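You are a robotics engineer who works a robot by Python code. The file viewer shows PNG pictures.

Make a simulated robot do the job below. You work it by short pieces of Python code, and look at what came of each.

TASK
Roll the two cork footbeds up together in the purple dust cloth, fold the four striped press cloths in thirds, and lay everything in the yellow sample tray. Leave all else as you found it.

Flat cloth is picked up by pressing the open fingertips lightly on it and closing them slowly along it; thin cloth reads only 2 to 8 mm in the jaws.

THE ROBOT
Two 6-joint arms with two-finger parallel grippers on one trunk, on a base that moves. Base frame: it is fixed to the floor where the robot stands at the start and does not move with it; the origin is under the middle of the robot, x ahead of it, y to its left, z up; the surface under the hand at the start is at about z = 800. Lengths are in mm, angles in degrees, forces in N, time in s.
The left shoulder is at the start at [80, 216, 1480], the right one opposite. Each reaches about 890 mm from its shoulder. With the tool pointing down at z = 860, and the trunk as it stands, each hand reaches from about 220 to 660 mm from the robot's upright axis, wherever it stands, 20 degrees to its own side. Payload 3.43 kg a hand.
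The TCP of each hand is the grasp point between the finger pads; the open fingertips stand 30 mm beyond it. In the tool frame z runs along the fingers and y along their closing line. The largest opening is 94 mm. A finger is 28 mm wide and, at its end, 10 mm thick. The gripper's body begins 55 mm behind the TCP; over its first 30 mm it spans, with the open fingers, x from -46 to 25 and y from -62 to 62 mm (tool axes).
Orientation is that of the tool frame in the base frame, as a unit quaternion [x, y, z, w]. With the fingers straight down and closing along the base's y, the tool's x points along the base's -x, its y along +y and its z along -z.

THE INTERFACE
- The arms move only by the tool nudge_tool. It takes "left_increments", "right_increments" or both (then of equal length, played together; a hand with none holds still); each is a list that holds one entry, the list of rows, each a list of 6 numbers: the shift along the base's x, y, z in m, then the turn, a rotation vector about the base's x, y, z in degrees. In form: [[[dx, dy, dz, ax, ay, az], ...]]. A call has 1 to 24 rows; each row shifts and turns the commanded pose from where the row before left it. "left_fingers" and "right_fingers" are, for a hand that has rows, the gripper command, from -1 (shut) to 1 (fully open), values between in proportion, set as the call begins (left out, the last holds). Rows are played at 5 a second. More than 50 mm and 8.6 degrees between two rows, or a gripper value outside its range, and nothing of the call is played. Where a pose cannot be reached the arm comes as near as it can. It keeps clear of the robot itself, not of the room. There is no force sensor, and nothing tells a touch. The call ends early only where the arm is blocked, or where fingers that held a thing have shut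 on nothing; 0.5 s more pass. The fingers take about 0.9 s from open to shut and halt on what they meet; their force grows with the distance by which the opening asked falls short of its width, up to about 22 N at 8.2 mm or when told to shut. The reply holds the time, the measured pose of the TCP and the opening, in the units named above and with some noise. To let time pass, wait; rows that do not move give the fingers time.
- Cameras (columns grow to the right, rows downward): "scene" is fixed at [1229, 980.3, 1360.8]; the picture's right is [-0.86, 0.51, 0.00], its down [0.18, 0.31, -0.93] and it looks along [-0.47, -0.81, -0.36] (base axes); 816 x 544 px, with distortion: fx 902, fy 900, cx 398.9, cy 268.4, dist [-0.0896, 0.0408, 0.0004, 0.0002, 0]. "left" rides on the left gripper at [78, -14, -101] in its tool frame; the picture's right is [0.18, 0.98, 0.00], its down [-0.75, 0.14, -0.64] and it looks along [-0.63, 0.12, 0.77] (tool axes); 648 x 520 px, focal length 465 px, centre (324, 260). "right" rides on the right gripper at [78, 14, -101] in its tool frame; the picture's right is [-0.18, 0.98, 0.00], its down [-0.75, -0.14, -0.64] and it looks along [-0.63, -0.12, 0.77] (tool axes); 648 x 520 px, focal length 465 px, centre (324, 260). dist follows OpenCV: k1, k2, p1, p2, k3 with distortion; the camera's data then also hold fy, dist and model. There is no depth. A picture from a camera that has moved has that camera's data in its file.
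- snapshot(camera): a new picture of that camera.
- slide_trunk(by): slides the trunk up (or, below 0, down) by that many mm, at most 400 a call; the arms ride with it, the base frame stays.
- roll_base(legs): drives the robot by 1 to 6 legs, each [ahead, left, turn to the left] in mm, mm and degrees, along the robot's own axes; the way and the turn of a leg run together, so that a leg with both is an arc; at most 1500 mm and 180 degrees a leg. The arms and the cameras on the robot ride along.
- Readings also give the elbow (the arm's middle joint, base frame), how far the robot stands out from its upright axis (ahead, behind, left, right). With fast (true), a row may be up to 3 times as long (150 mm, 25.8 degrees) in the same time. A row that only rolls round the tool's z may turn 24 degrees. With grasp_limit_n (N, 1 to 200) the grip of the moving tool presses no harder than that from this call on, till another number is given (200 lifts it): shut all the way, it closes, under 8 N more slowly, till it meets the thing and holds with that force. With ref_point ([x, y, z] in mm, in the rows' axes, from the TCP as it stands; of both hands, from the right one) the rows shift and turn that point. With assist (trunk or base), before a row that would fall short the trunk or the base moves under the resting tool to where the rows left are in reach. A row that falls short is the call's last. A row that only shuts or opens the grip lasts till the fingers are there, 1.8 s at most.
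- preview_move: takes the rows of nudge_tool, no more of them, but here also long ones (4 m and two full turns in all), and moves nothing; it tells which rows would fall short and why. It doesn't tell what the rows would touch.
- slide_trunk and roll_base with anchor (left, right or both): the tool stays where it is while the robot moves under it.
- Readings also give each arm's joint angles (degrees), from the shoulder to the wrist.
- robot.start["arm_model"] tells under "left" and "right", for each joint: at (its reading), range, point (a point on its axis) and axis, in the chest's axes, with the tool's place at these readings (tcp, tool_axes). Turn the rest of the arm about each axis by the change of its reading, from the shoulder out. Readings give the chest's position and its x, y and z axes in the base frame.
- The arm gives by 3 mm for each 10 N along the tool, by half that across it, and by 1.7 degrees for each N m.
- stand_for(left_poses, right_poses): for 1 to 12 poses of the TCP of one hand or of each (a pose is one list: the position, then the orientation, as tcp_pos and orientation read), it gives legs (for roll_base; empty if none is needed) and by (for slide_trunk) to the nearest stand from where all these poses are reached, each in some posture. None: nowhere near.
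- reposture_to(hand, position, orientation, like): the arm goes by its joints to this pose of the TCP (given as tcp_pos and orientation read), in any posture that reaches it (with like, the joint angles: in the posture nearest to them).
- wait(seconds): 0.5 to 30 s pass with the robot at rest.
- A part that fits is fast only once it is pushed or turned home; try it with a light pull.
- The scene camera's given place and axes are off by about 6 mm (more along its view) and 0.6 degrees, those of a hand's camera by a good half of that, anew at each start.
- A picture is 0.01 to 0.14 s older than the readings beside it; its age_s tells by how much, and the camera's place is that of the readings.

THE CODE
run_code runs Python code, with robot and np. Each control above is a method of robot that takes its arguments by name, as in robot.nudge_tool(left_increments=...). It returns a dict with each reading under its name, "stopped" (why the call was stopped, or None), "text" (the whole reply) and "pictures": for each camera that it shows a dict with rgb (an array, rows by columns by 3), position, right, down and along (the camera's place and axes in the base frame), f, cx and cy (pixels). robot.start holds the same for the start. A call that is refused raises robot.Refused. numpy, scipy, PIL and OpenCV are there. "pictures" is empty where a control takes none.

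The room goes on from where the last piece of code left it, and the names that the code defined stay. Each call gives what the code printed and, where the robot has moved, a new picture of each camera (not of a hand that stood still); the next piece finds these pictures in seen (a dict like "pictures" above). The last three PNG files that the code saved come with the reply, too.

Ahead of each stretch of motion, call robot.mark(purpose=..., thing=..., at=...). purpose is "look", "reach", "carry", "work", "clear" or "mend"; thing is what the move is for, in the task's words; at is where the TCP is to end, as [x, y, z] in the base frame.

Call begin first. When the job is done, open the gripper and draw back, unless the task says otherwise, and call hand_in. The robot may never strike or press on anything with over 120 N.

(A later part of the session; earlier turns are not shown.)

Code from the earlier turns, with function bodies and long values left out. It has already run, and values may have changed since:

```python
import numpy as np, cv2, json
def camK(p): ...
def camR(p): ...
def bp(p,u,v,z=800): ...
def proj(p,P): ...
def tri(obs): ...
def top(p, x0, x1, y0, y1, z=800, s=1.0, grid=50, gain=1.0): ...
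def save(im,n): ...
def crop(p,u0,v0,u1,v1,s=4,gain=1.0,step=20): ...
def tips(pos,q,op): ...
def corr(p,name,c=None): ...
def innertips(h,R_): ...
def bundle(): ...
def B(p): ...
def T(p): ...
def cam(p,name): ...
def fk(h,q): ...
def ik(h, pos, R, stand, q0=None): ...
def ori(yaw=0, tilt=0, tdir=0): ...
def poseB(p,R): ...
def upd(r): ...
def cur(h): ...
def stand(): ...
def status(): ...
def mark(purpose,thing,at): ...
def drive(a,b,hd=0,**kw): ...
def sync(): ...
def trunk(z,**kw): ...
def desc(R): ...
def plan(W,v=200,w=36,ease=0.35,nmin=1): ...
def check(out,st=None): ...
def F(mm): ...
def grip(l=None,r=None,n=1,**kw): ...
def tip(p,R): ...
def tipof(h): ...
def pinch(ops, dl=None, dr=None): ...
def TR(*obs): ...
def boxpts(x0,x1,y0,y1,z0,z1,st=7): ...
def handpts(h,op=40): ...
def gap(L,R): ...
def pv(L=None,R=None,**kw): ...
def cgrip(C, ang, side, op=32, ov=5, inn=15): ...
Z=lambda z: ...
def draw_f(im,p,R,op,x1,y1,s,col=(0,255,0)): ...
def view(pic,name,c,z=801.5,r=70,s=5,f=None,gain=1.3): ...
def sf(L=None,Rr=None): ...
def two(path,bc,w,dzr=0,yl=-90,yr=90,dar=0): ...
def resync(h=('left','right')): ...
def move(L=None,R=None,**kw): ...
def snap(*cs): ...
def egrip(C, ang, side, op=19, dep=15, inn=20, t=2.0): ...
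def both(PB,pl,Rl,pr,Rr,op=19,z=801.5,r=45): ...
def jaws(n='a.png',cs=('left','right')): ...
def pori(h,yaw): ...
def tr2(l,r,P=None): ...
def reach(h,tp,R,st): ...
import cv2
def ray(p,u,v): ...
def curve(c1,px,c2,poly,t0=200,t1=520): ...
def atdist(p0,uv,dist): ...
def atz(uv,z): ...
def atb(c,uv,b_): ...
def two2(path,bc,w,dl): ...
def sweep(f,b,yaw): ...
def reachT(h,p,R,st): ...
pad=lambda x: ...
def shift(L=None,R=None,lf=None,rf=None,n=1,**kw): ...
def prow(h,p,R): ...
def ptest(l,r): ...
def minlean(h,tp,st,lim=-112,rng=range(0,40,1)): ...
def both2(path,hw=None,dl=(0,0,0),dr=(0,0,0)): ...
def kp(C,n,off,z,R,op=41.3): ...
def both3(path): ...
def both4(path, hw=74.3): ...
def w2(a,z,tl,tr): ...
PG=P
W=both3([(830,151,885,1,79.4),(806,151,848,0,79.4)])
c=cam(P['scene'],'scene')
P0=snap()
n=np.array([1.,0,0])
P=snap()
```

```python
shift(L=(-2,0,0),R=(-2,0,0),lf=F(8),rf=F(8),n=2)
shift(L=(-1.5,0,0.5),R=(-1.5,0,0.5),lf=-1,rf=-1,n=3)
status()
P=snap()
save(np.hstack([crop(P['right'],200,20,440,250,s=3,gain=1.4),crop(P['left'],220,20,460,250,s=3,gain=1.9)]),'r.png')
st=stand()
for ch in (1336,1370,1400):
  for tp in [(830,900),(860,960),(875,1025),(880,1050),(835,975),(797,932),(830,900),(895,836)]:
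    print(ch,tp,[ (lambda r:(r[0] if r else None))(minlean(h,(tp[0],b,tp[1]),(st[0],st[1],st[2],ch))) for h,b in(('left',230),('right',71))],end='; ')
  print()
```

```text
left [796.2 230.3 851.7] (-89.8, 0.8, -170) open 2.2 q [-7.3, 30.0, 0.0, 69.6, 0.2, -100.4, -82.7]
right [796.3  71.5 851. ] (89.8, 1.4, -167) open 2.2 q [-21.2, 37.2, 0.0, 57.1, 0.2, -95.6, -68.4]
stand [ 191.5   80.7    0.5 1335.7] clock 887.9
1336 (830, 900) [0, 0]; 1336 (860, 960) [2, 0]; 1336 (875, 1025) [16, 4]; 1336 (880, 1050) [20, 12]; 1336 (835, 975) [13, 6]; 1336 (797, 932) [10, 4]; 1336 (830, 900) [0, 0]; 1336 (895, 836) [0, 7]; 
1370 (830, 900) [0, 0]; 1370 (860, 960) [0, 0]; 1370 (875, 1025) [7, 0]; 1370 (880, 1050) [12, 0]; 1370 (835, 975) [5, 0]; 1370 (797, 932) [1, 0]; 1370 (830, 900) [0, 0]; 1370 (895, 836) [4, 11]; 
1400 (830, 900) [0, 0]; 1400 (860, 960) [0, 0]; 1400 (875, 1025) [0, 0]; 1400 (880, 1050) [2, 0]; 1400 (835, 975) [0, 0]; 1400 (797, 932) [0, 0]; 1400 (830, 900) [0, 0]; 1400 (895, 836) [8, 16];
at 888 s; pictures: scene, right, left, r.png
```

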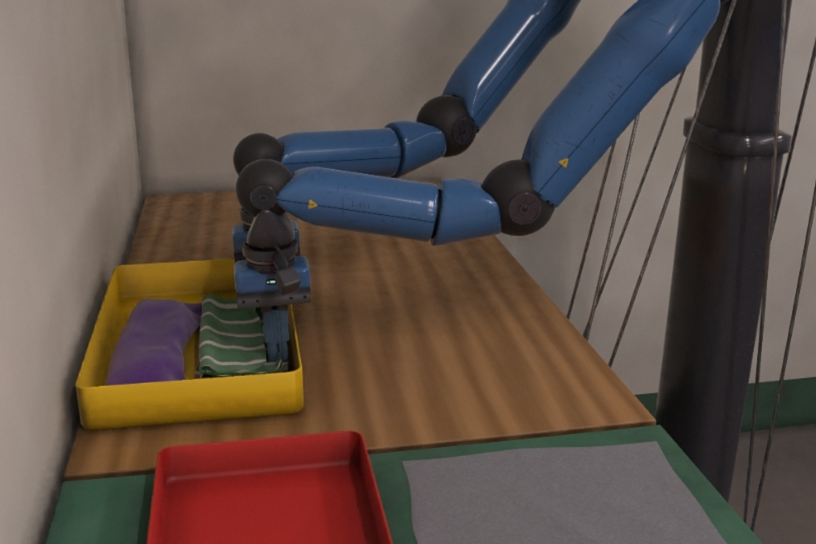

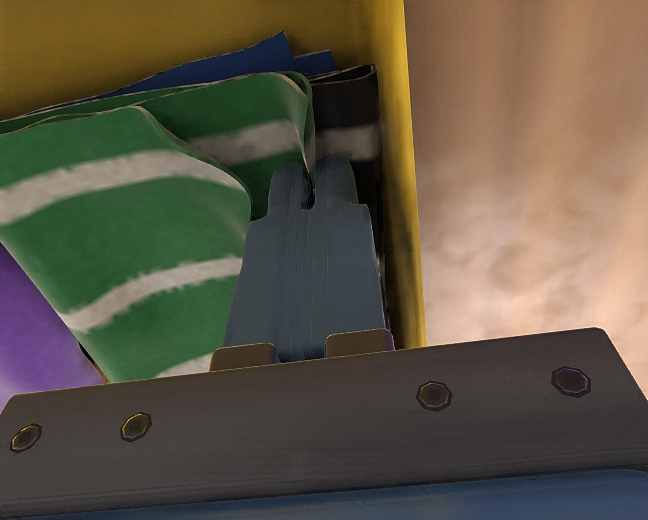

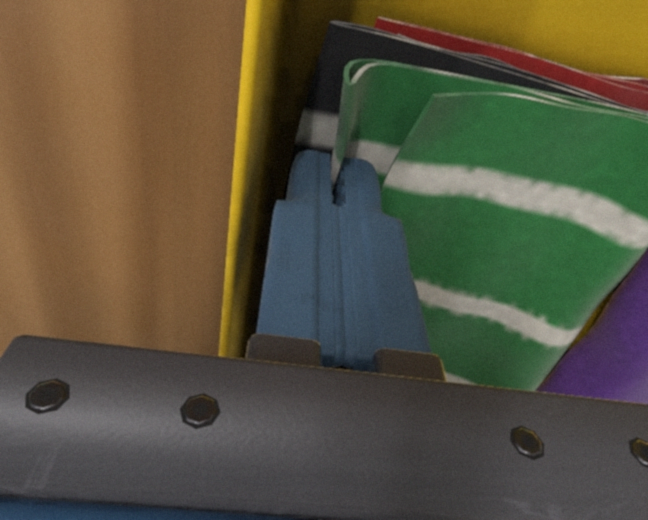

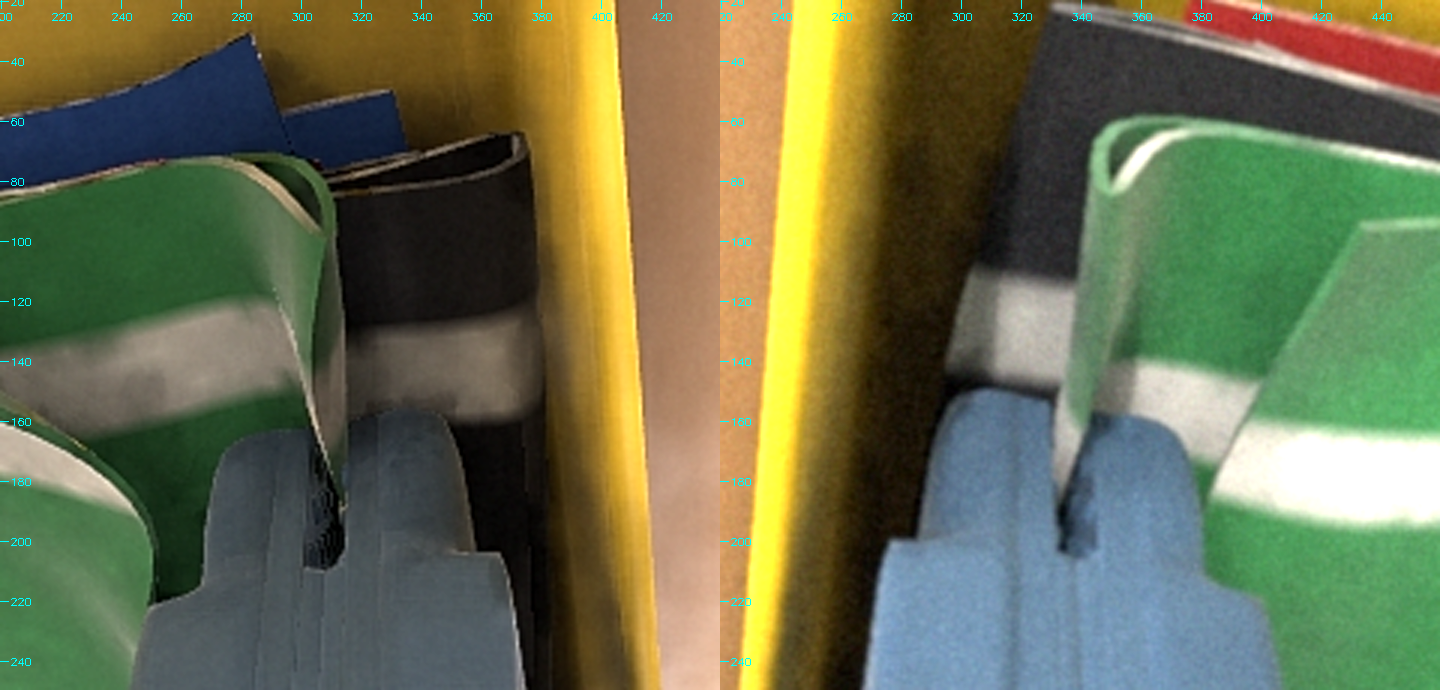

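```python
mark('mend','green striped press cloth',(862,151,1020))
trunk(1370)
W=both3([(825,151,905,0,79.4),(852,151,950,1,79.4),(864,151,995,4,79.4)])
pv(**W)
move(**W,v=70)
P=snap()
save(crop(P['scene'],130,200,320,400,s=5,gain=1.5),'s.png')
```

```text
rows 6 gaps [58, 58, 58, 58, 58, 58, 58] 58
min b {'left': 180, 'right': -30}
every row is in reach
left at [ 861.9  230.3 1025.6] err [ 0.  -0.1  0.7] (-89.9, 3.8, -2) open 2.2
right at [ 861.9   71.2 1025.7] err [ 0.  -0.4  0.8] (89.9, 4.4, 4) open 2.2
at 893 s; pictures: scene, right, left, s.png
```

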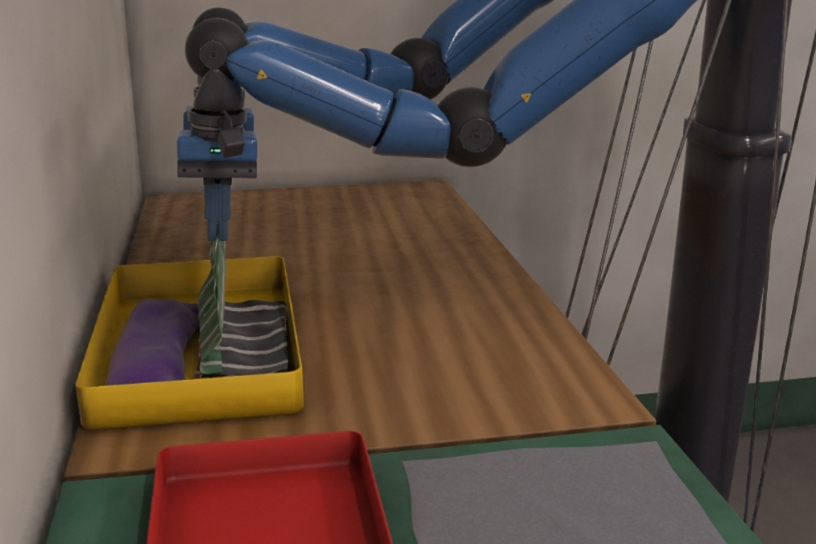

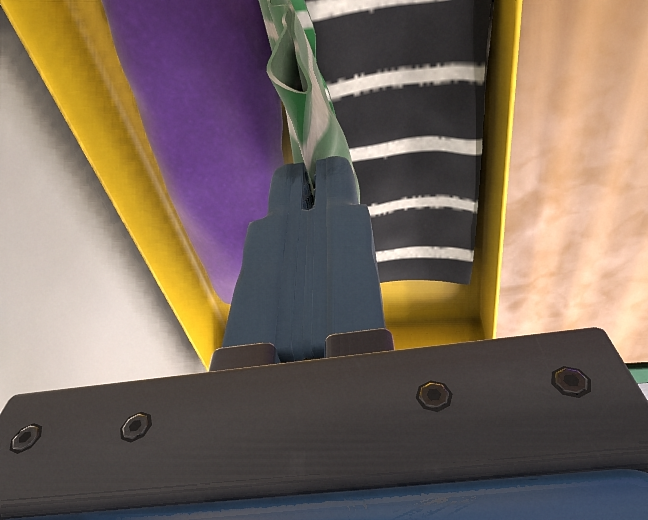

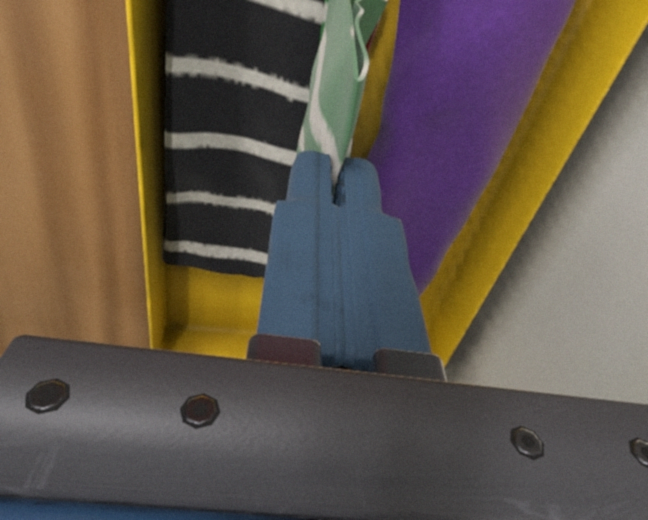

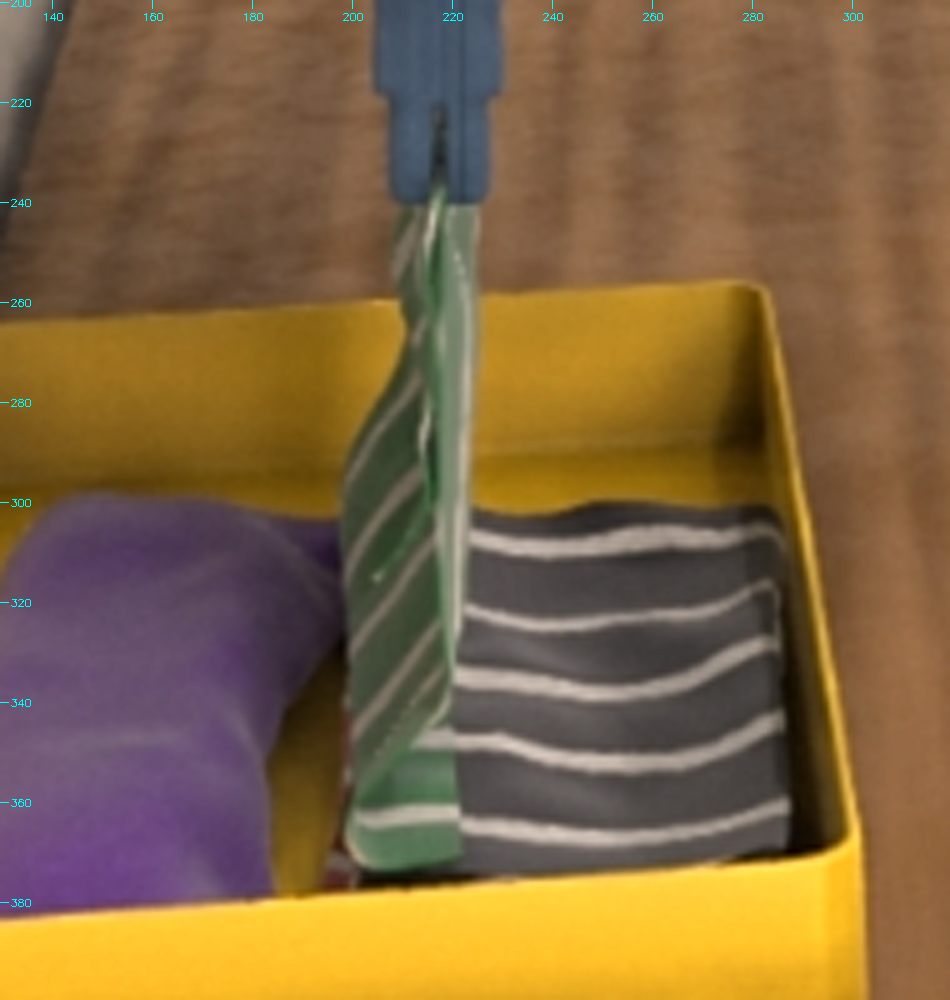

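```python
W=both3([(872,151,1046,12,79.4)])
pv(**W)
move(**W,v=70)
P=snap()
save(crop(P['scene'],130,170,320,400,s=5,gain=1.5),'s.png')
```

```text
rows 3 gaps [58, 58, 58, 58] 58
min b {'left': 180, 'right': -30}
every row is in reach
left at [ 865.5  230.7 1076.6] err [-0.2  0.3  1.3] (-89.8, 11.9, -1) open 2.2
right at [ 865.3   71.8 1076. ] err [-0.4  0.2  0.7] (89.9, 11.9, 1) open 2.2
at 895 s; pictures: scene, right, left, s.png
```

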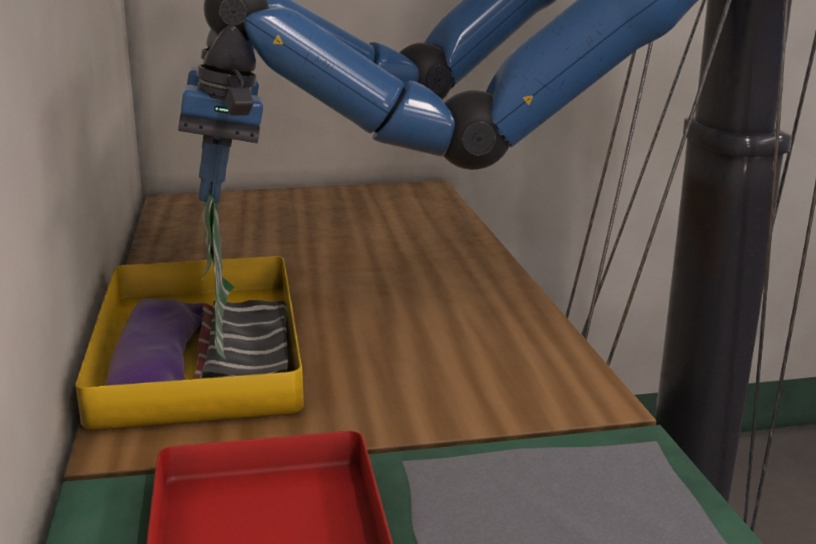

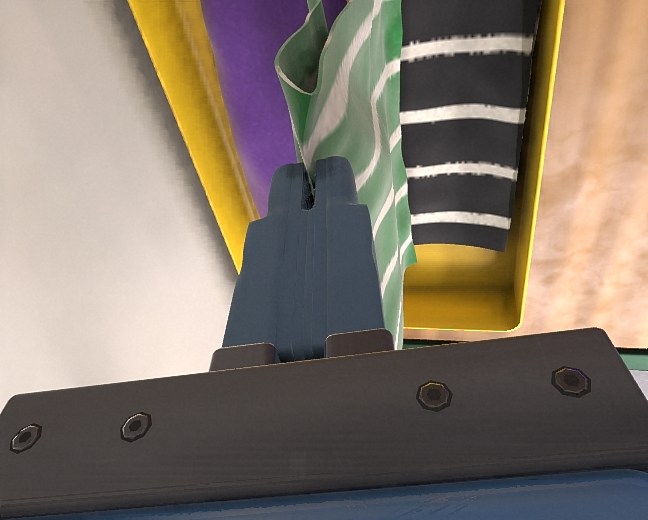

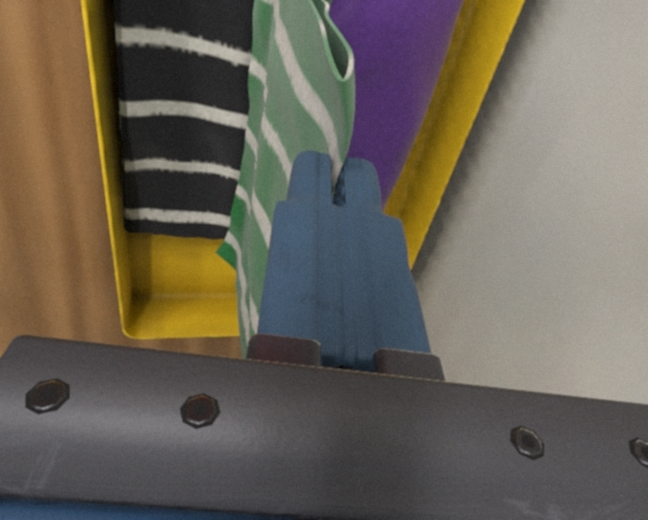

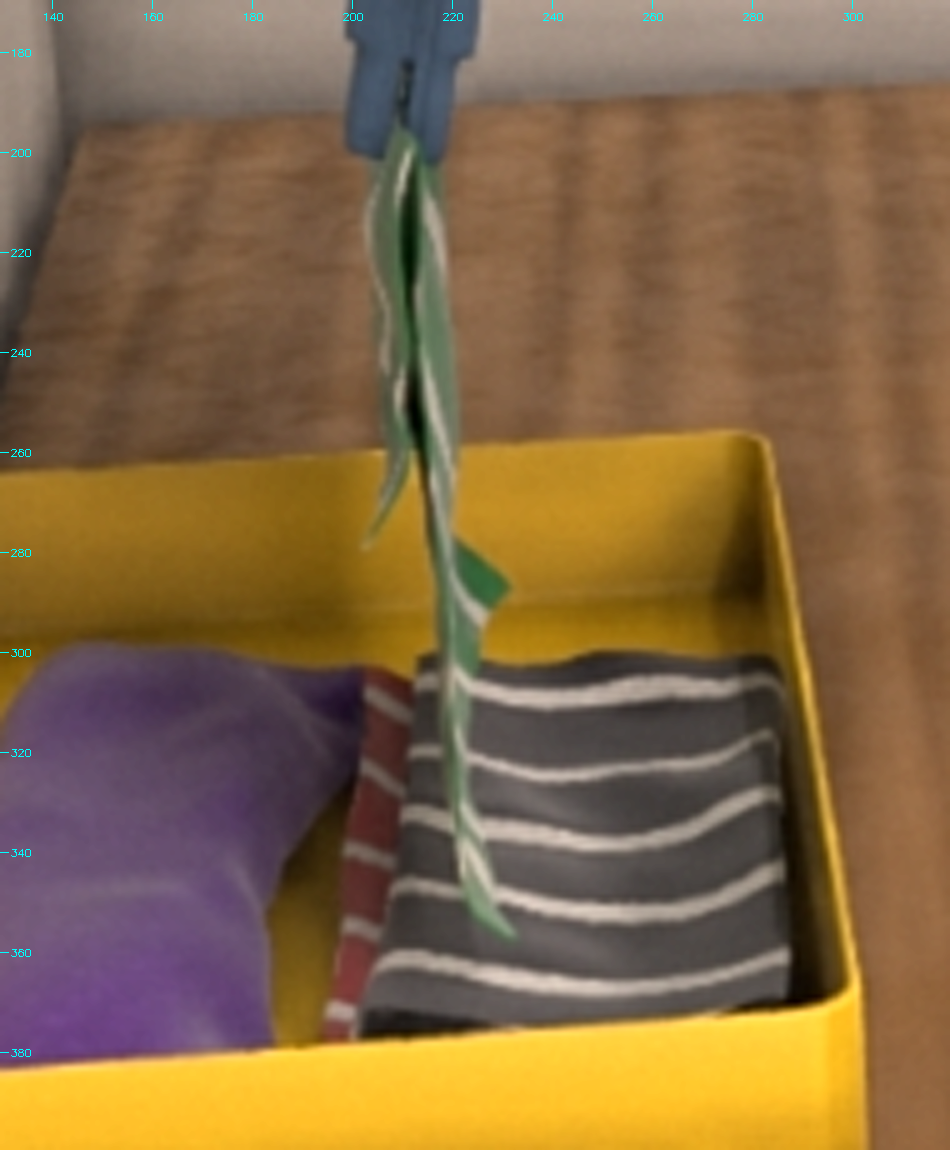

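```python
c=cam(P['scene'],'scene')
for nm,u,v,b in [('L bottom corner',233,357,270),('s5 end',227,350,245),('s4 end',226,337,197),('s3 end',223,322,149),('s2 end',222,309,100),('s1 end',226,294,52),('R corner',232,287,35),('L short',202.5,279,272),('L apex',211,197,272)]: print(nm,atb(c,(u,v),b).round(1))
TR((P,'scene',232,287),(P,'left',217,252)); TR((P,'scene',233,357),(P,'right',416,263))
for nm,o in [('black far s1',((P,'scene',213,305),(P,'left',229,220)))]:
    pass
st=stand()
for tp in [(903,1046),(903,1028),(885,1020),(845,985),(800,935),(790,930),(820,920),(850,890),(880,855),(895,836)]:
    print(tp,[ (lambda r:(r[0] if r else None))(minlean(h,(tp[0],b,tp[1]),st)) for h,b in(('left',230),('right',71))],end='; ')
```

```text
L bottom corner [852.6 270.  846.5]
s5 end [860.2 245.  845.1]
s4 end [861.6 197.  841.8]
s3 end [865.6 149.  843.3]
s2 end [867.1 100.  842.5]
s1 end [861.   52.  846.2]
R corner [851.7  35.  850.1]
L short [882.3 272.  957. ]
L apex [ 864.3  272.  1061. ]
[851.9  41.6 852.7] [array([-0.3, -0. ]), array([-0.4, -0. ])]
[858.5 274.5 849.3] [array([-4.8, -0.1]), array([ 6.9, -0.3])]
(903, 1046) [0, 0]; (903, 1028) [0, 0]; (885, 1020) [0, 0]; (845, 985) [5, 0]; (800, 935) [2, 0]; (790, 930) [2, 0]; (820, 920) [0, 0]; (850, 890) [0, 0]; (880, 855) [0, 5]; (895, 836) [4, 11];
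at 895 s; pictures: none, as the robot has not moved
```

```python
mark('mend','green striped press cloth',(792,151,955))
W=both3([(905,151,1043,5,79.4),(905,151,1025,3,79.4),(880,151,1019,3,79.4),(845,151,985,5,79.4),(794,151,930,3,79.4)])
pv(**W)
move(**W,v=[80,50,60,80,80])
P=snap()
save(crop(P['scene'],170,230,330,400,s=6,gain=1.5),'s.png')
```

```text
rows 7 gaps [58, 58, 58, 58, 58, 58, 58, 58] 58
min b {'left': 180, 'right': -30}
every row is in reach
left at [791.8 230.  961.1] err [-0.6 -0.4  1.1] (-89.9, 2.9, 4) open 2.2
right at [791.6  71.7 960.7] err [-0.8  0.1  0.7] (89.8, 3.1, 4) open 2.2
at 900 s; pictures: scene, right, left, s.png
```

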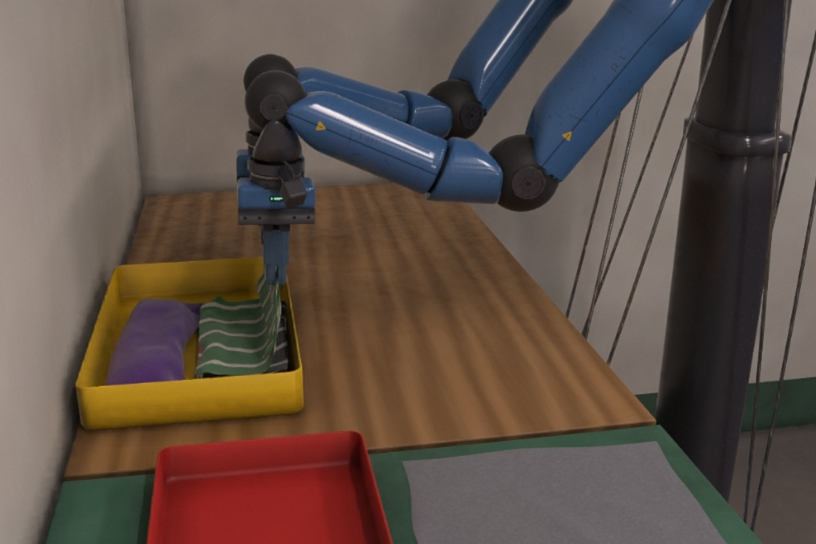

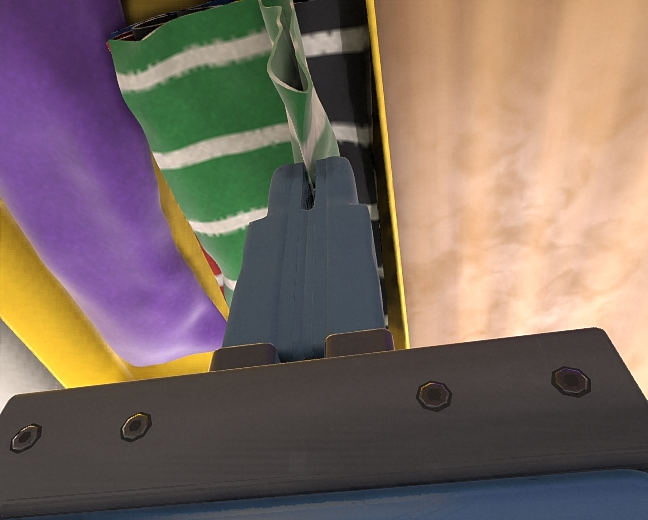

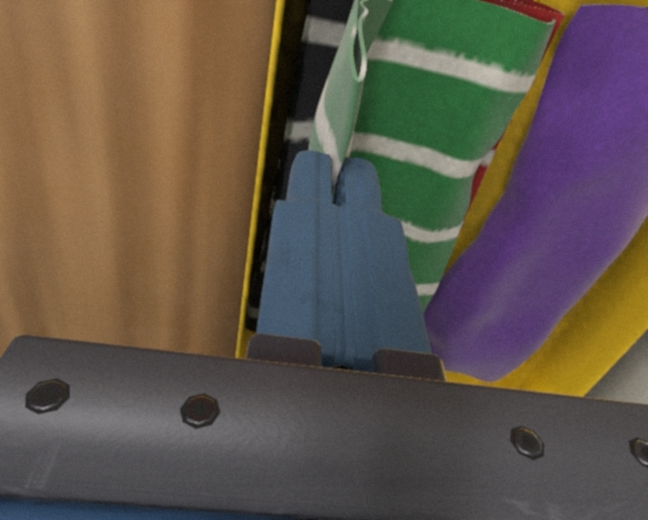

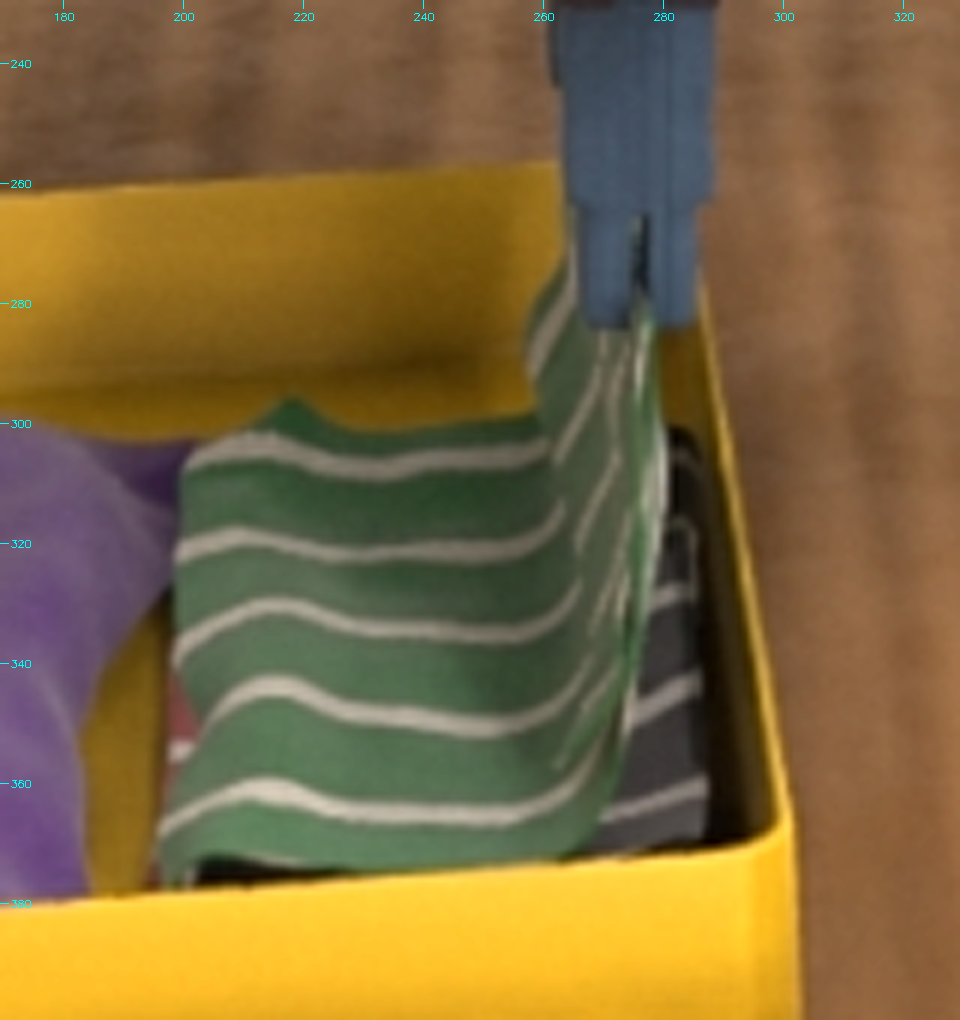

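```python
mark('mend','green striped press cloth',(890,151,870))
W=both3([(795,151,916,2,79.4),(815,151,913,1,79.4),(841,151,893,1,79.4),(870,151,865,4,79.4),(892,151,843,10,79.4)])
pv(**W)
move(**W,v=50)
P=snap()
save(crop(P['scene'],170,260,320,400,s=6,gain=1.5),'s.png')
save(crop(P['right'],200,0,648,220,s=2.7,gain=1.3),'r.png')
save(crop(P['left'],0,0,448,220,s=2.7,gain=1.8),'l.png')
```

```text
rows 6 gaps [58, 58, 58, 58, 58, 58, 58] 58
min b {'left': 180, 'right': -30}
every row is in reach
left at [886.4 230.4 873.6] err [-0.4 -0.   1.1] (-90.0, 10.0, 0) open 2.2
right at [886.3  71.2 873.5] err [-0.5 -0.4  1. ] (89.9, 10.4, 0) open 2.2
at 904 s; pictures: scene, right, left, s.png, r.png, l.png
```

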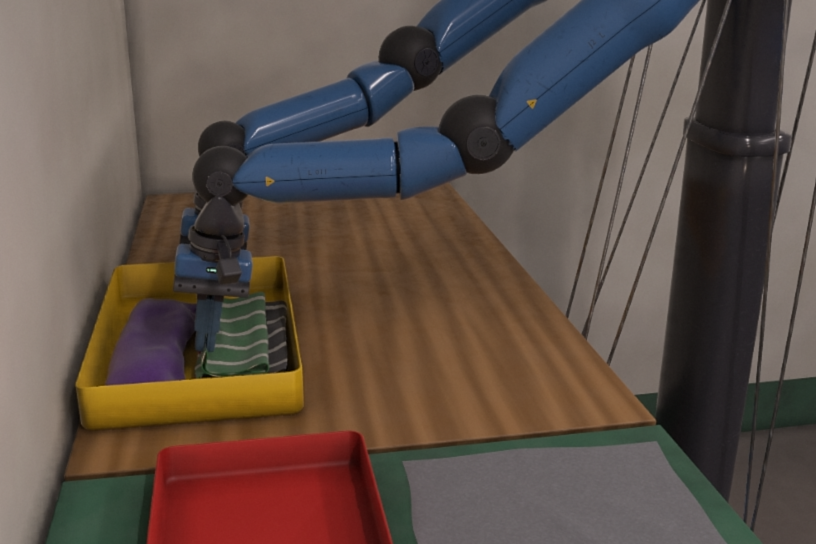

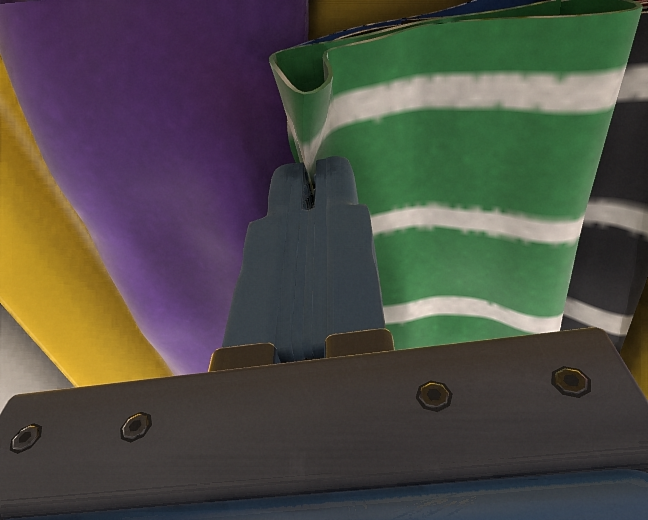

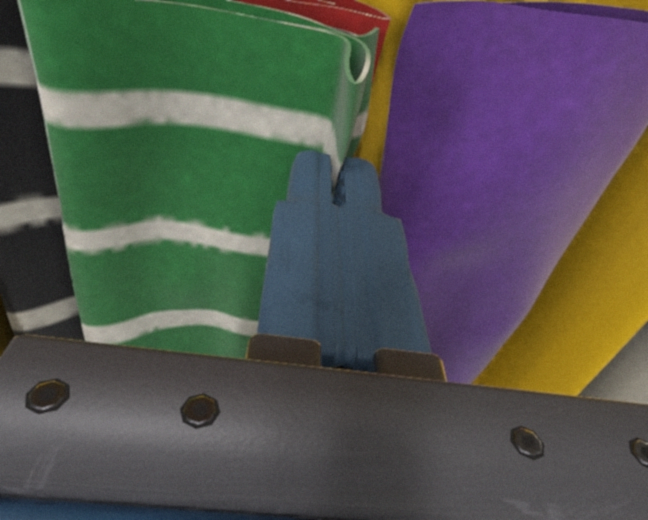

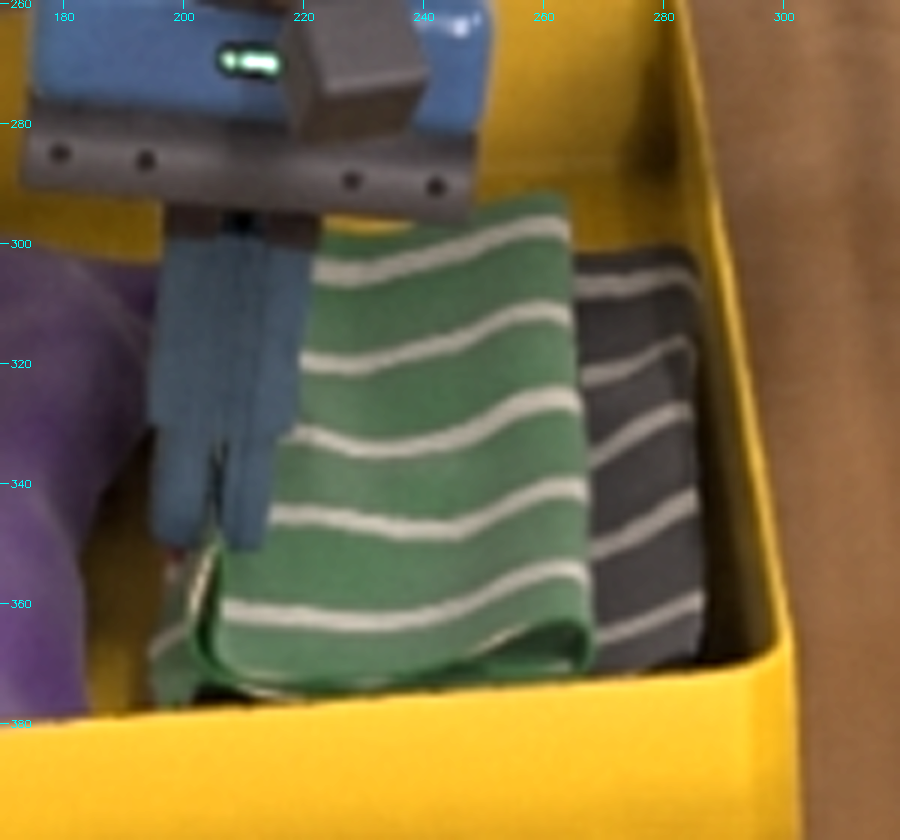

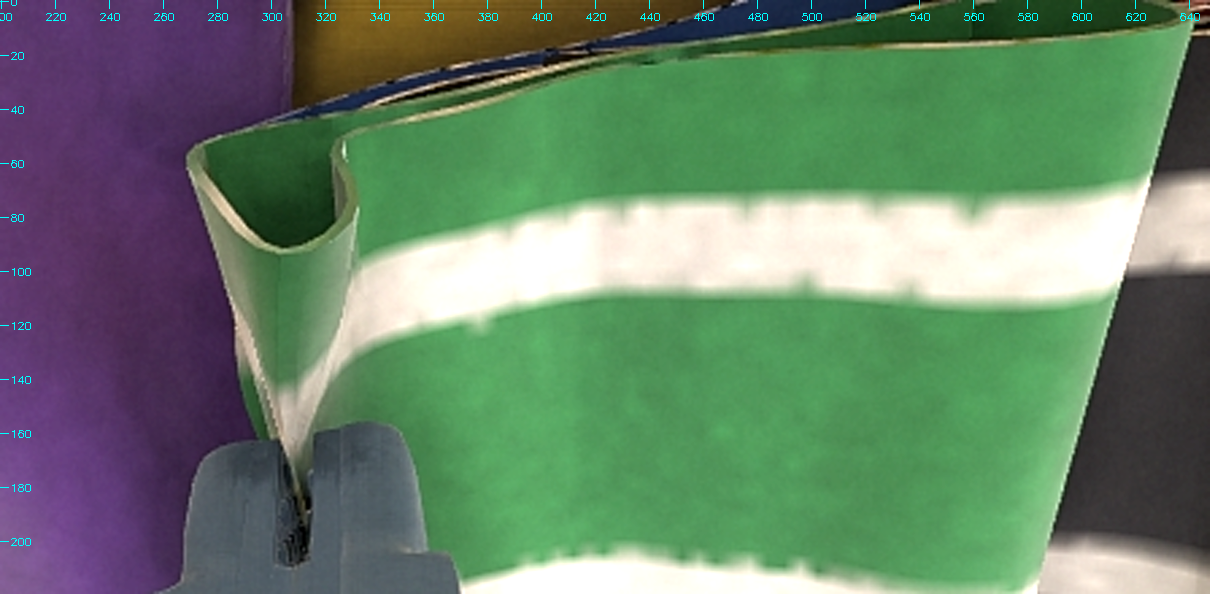

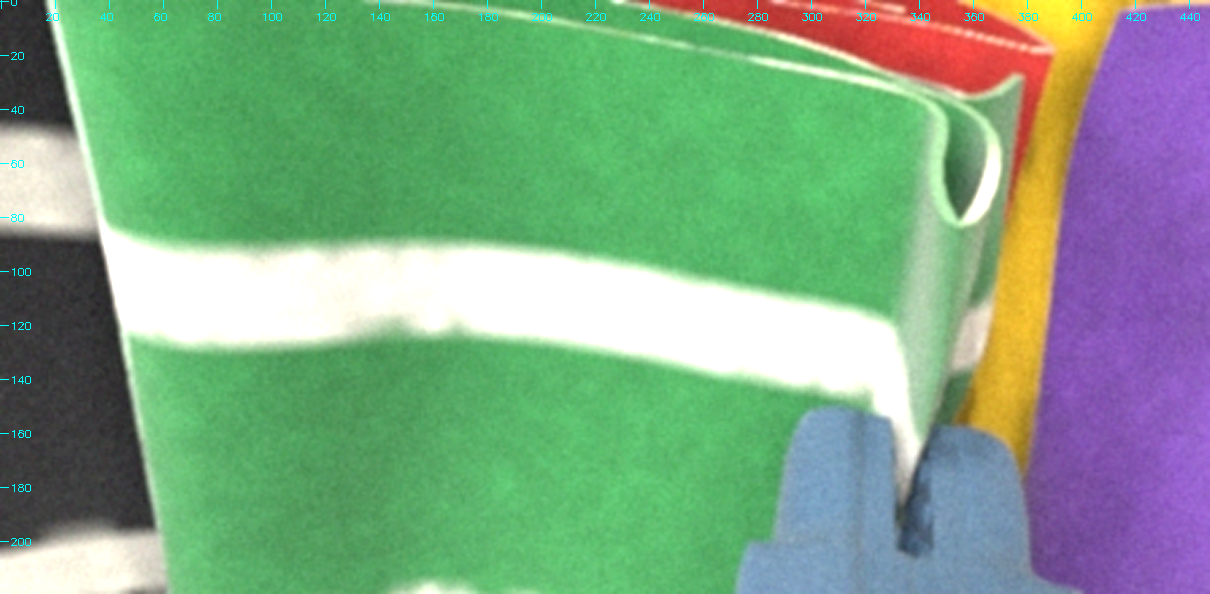

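```python
l,r=w2(901,834,7,13); pv(L=[l],R=[r]); move(L=[l],R=[r],v=25,w=12)
mark('clear','green striped press cloth',(870,151,945))
l,r=w2(905,834,7,14); move(L=[l],R=[r],v=25,w=12,lf=F(12),rf=F(12),nmin=3)
P0=snap()
ws=[w2(910,843,8,15),w2(906,875,6,12),w2(875,920,4,5)]
W=dict(L=[x[0] for x in ws],R=[x[1] for x in ws]); pv(**W)
move(**W,v=[30,80,120])
P=snap()
save(np.vstack([crop(P0['scene'],170,270,320,390,s=6,gain=1.5),crop(P['scene'],170,270,320,390,s=6,gain=1.5)]),'s.png')
```

```text
rows 1 gaps [58, 58] 58
min b {'left': 180, 'right': -30}
every row is in reach
left at [896.7 230.  865.3] err [-0.7 -0.4  1.5] (-90.0, 6.9, 0) open 2.2
right at [893.5  71.4 863.6] err [-0.7 -0.2  0.4] (89.8, 13.2, 0) open 2.2
left at [901.  230.1 864.9] err [-0.3 -0.3  1.1] (-90.0, 6.9, 0) open 12.2
right at [897.5  72.  864.1] err [-0.3  0.4  1. ] (89.8, 14.1, 0) open 12.2
rows 5 gaps [58, 58, 58, 58, 58, 58] 58
min b {'left': 180, 'right': -30}
every row is in reach
left at [872.3 230.7 951. ] err [-0.6  0.3  1.1] (-89.9, 4.2, 2) open 12.2
right at [871.6  71.3 950.4] err [-0.8 -0.3  0.5] (89.9, 5.5, 3) open 12.2
at 909 s; pictures: scene, right, left, s.png
```

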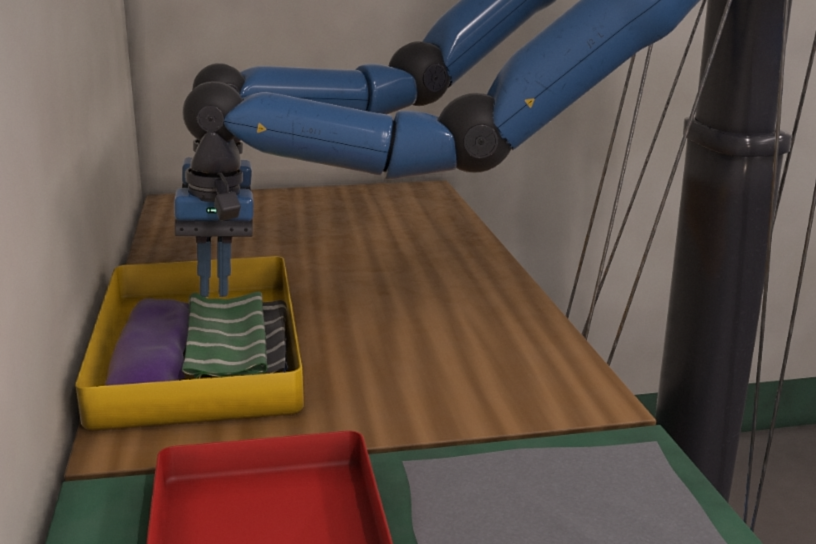

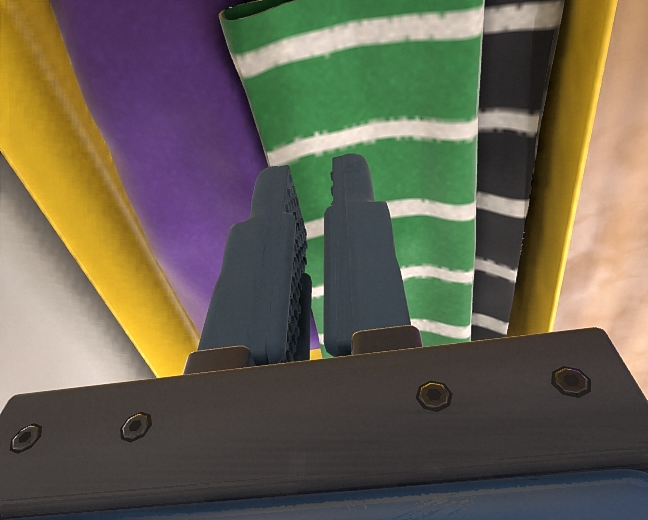

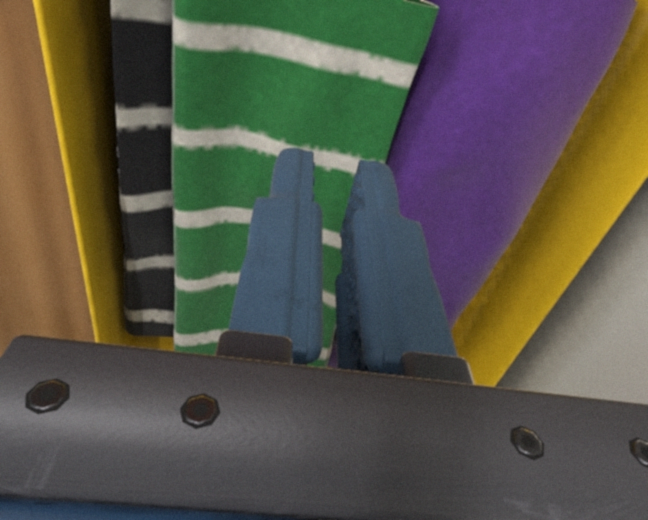

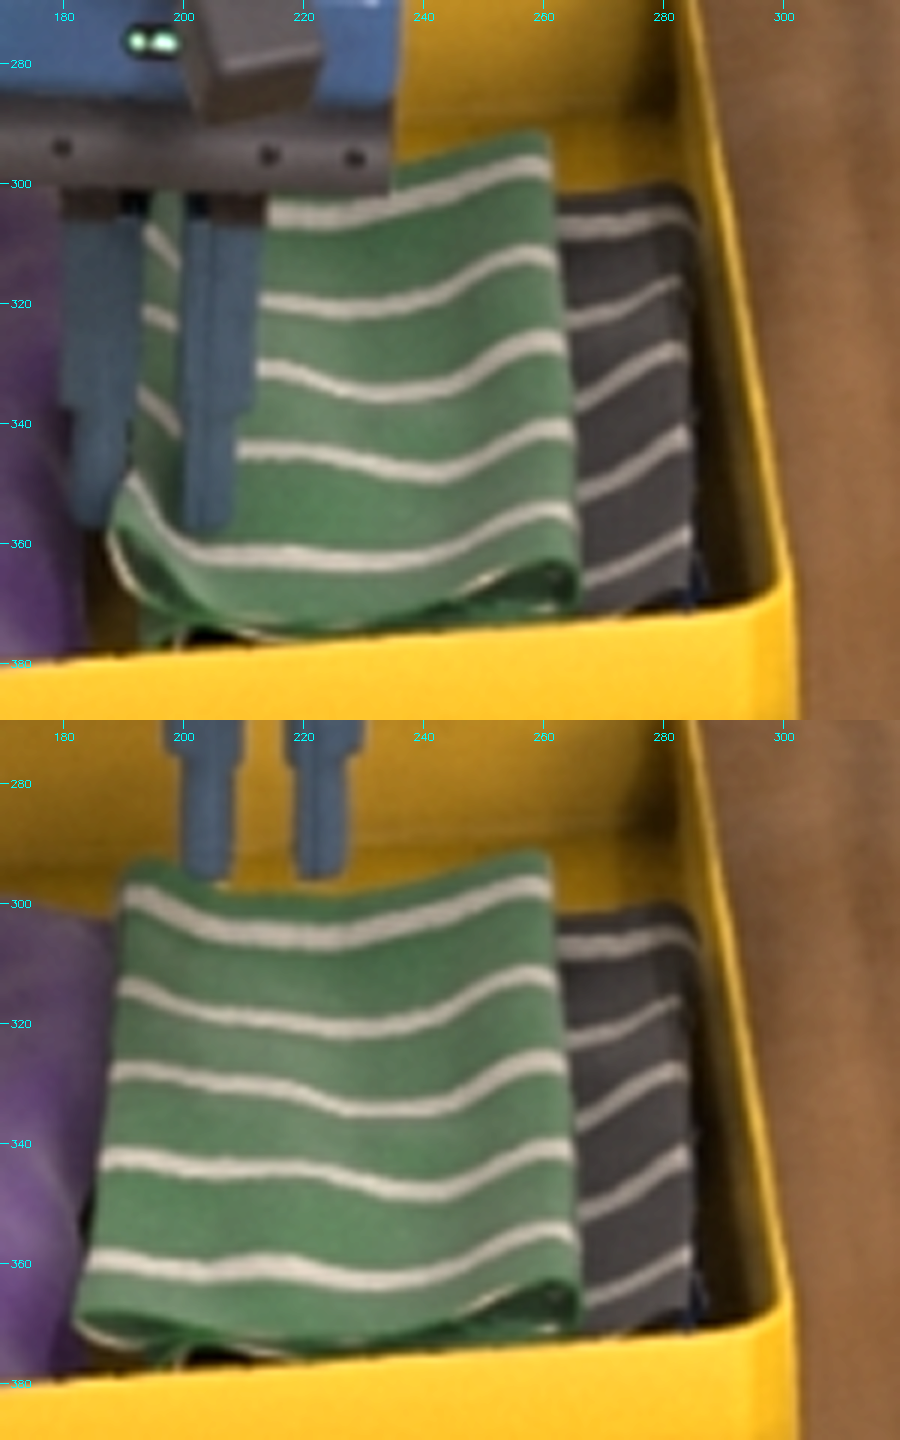

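```python
for nm,o in [('far s1',((P,'scene',190.5,298),(P,'right',238,67))),('far s2',((P,'scene',189.5,314),(P,'right',269,161))),('far s5',((P,'scene',184.5,359.5),(P,'left',414,76))),('far s4',((P,'scene',186,342.5),(P,'left',385,170))),
   ('near s1',((P,'scene',261.5,298),(P,'right',483,22))),('near s2',((P,'scene',262,313),(P,'right',478,128))),('near s3',((P,'right',475,212),(P,'left',174,219))),('near s4',((P,'scene',265,342),(P,'left',173,136))),('near s5',((P,'scene',265,356),(P,'left',173,32)))]:
    print(nm,end=' '); TR(*o)
mark('clear','yellow sample tray',(640,151,975))
W=dict(L=[tip((780,245,945),ori(-90,8,0)),tip((640,270,950),ori(-90,22,0))],R=[tip((780,55,945),ori(90,8,0)),tip((640,20,950),ori(90,22,0))])
pv(**W)
move(**W,v=180,lf=1,rf=1)
P=snap()
save(crop(P['scene'],60,230,330,440,s=4,gain=1.4),'s.png')
```

```text
far s1 [914.4  49.5 842.7] [array([-0.2, -0.1]), array([ 0.8, -0.2])]
far s2 [914.5  98.6 837.7] [array([-0.2, -0.1]), array([ 0.7, -0.1])]
far s5 [916.8 246.2 837.2] [array([-1. , -0.3]), array([-2.7, -1. ])]
far s4 [916.2 199.5 839.6] [array([-0.7, -0.2]), array([-1.9, -0.8])]
near s1 [809.7  50.4 834.8] [array([-0.8,  0.2]), array([ 3.2, -0.6])]
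near s2 [810.5  98.7 830.9] [array([-0.5,  0.1]), array([ 1.6, -0.2])]
near s3 [811.7 148.1 830.7] [array([-0.1, -0. ]), array([-0.1, -0. ])]
near s4 [810.8 196.7 829.5] [array([-0.8,  0.3]), array([-2.6,  0.1])]
near s5 [812.4 245.2 832.1] [array([-0.7,  0.2]), array([-2.3, -0.1])]
rows 9 gaps [58, 61, 69, 80, 92, 105, 119, 133, 145, 150] 150
min b {'left': 180, 'right': -81}
every row is in reach
left at [628.7 270.6 979.6] err [-0.   0.6  1.8] (-89.8, 22.1, 0) open 94.0
right at [629.   20.1 979.1] err [0.2 0.1 1.3] (90.0, 22.2, 0) open 94.0
at 911 s; pictures: scene, right, left, s.png
```

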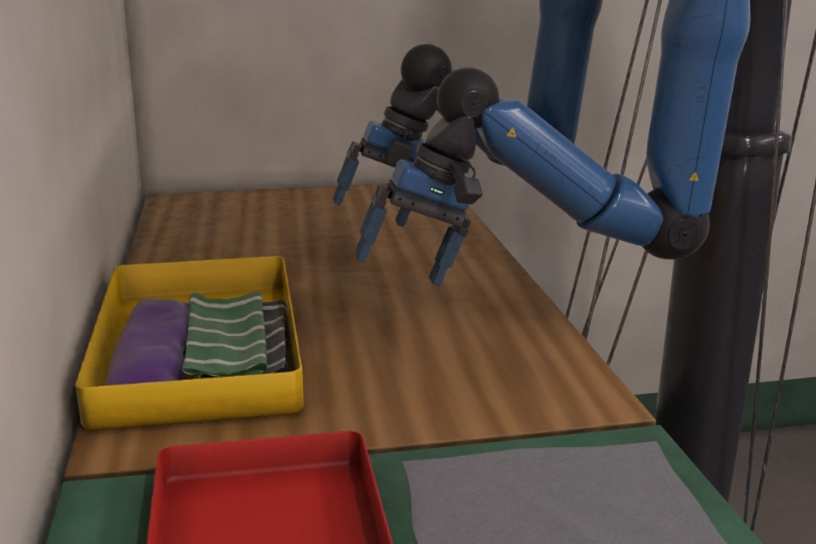

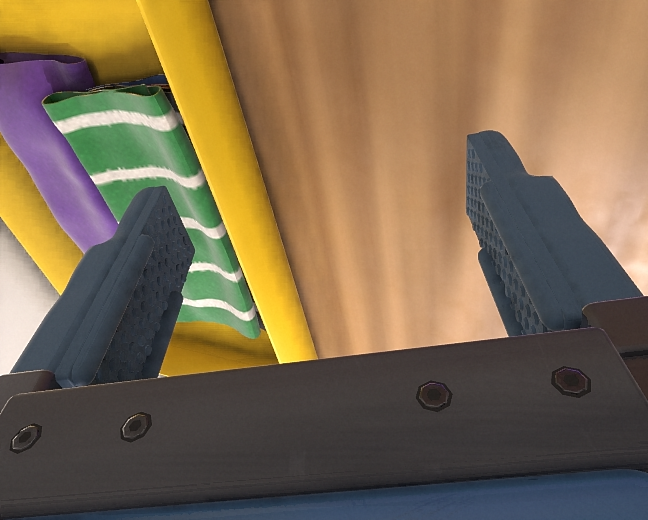

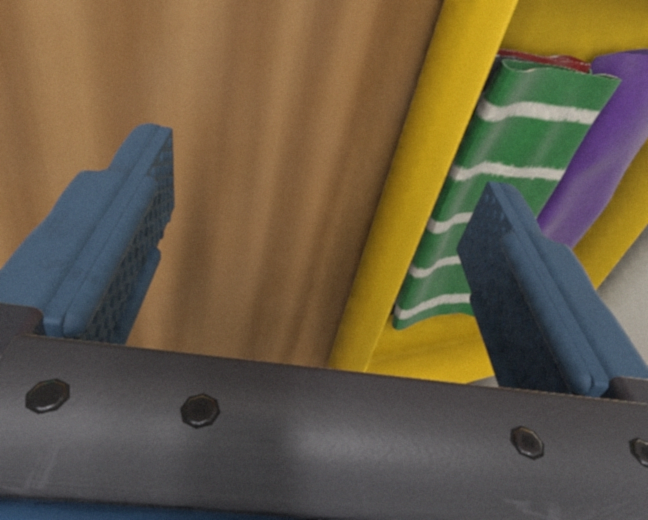

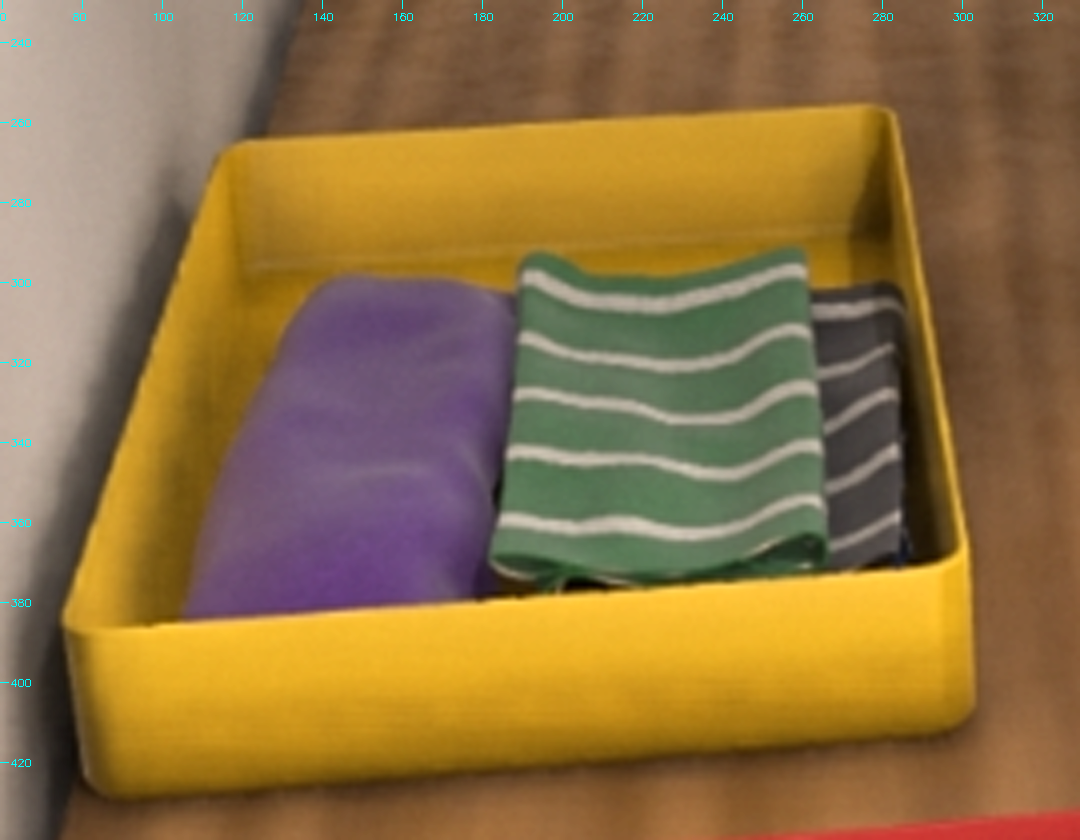

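```python
S0=robot.start['pictures']['scene']['rgb']; S1=snap('scene')['scene']['rgb']
save(np.vstack([S0,S1]),'cmp.png')
def yl(im):
    h=cv2.cvtColor(im,cv2.COLOR_RGB2HSV); m=(h[...,0]>17)&(h[...,0]<32)&(h[...,1]>170)&(h[...,2]>90); m[:, 330:]=0; m[:240]=0; m[440:]=0
    v,u=np.nonzero(m); return u.min(),u.max(),v.min(),v.max()
print(yl(S0),yl(S1))
```

```text
(np.int64(75), np.int64(302), np.int64(256), np.int64(427)) (np.int64(77), np.int64(303), np.int64(256), np.int64(426))
at 911 s; pictures: cmp.png
```

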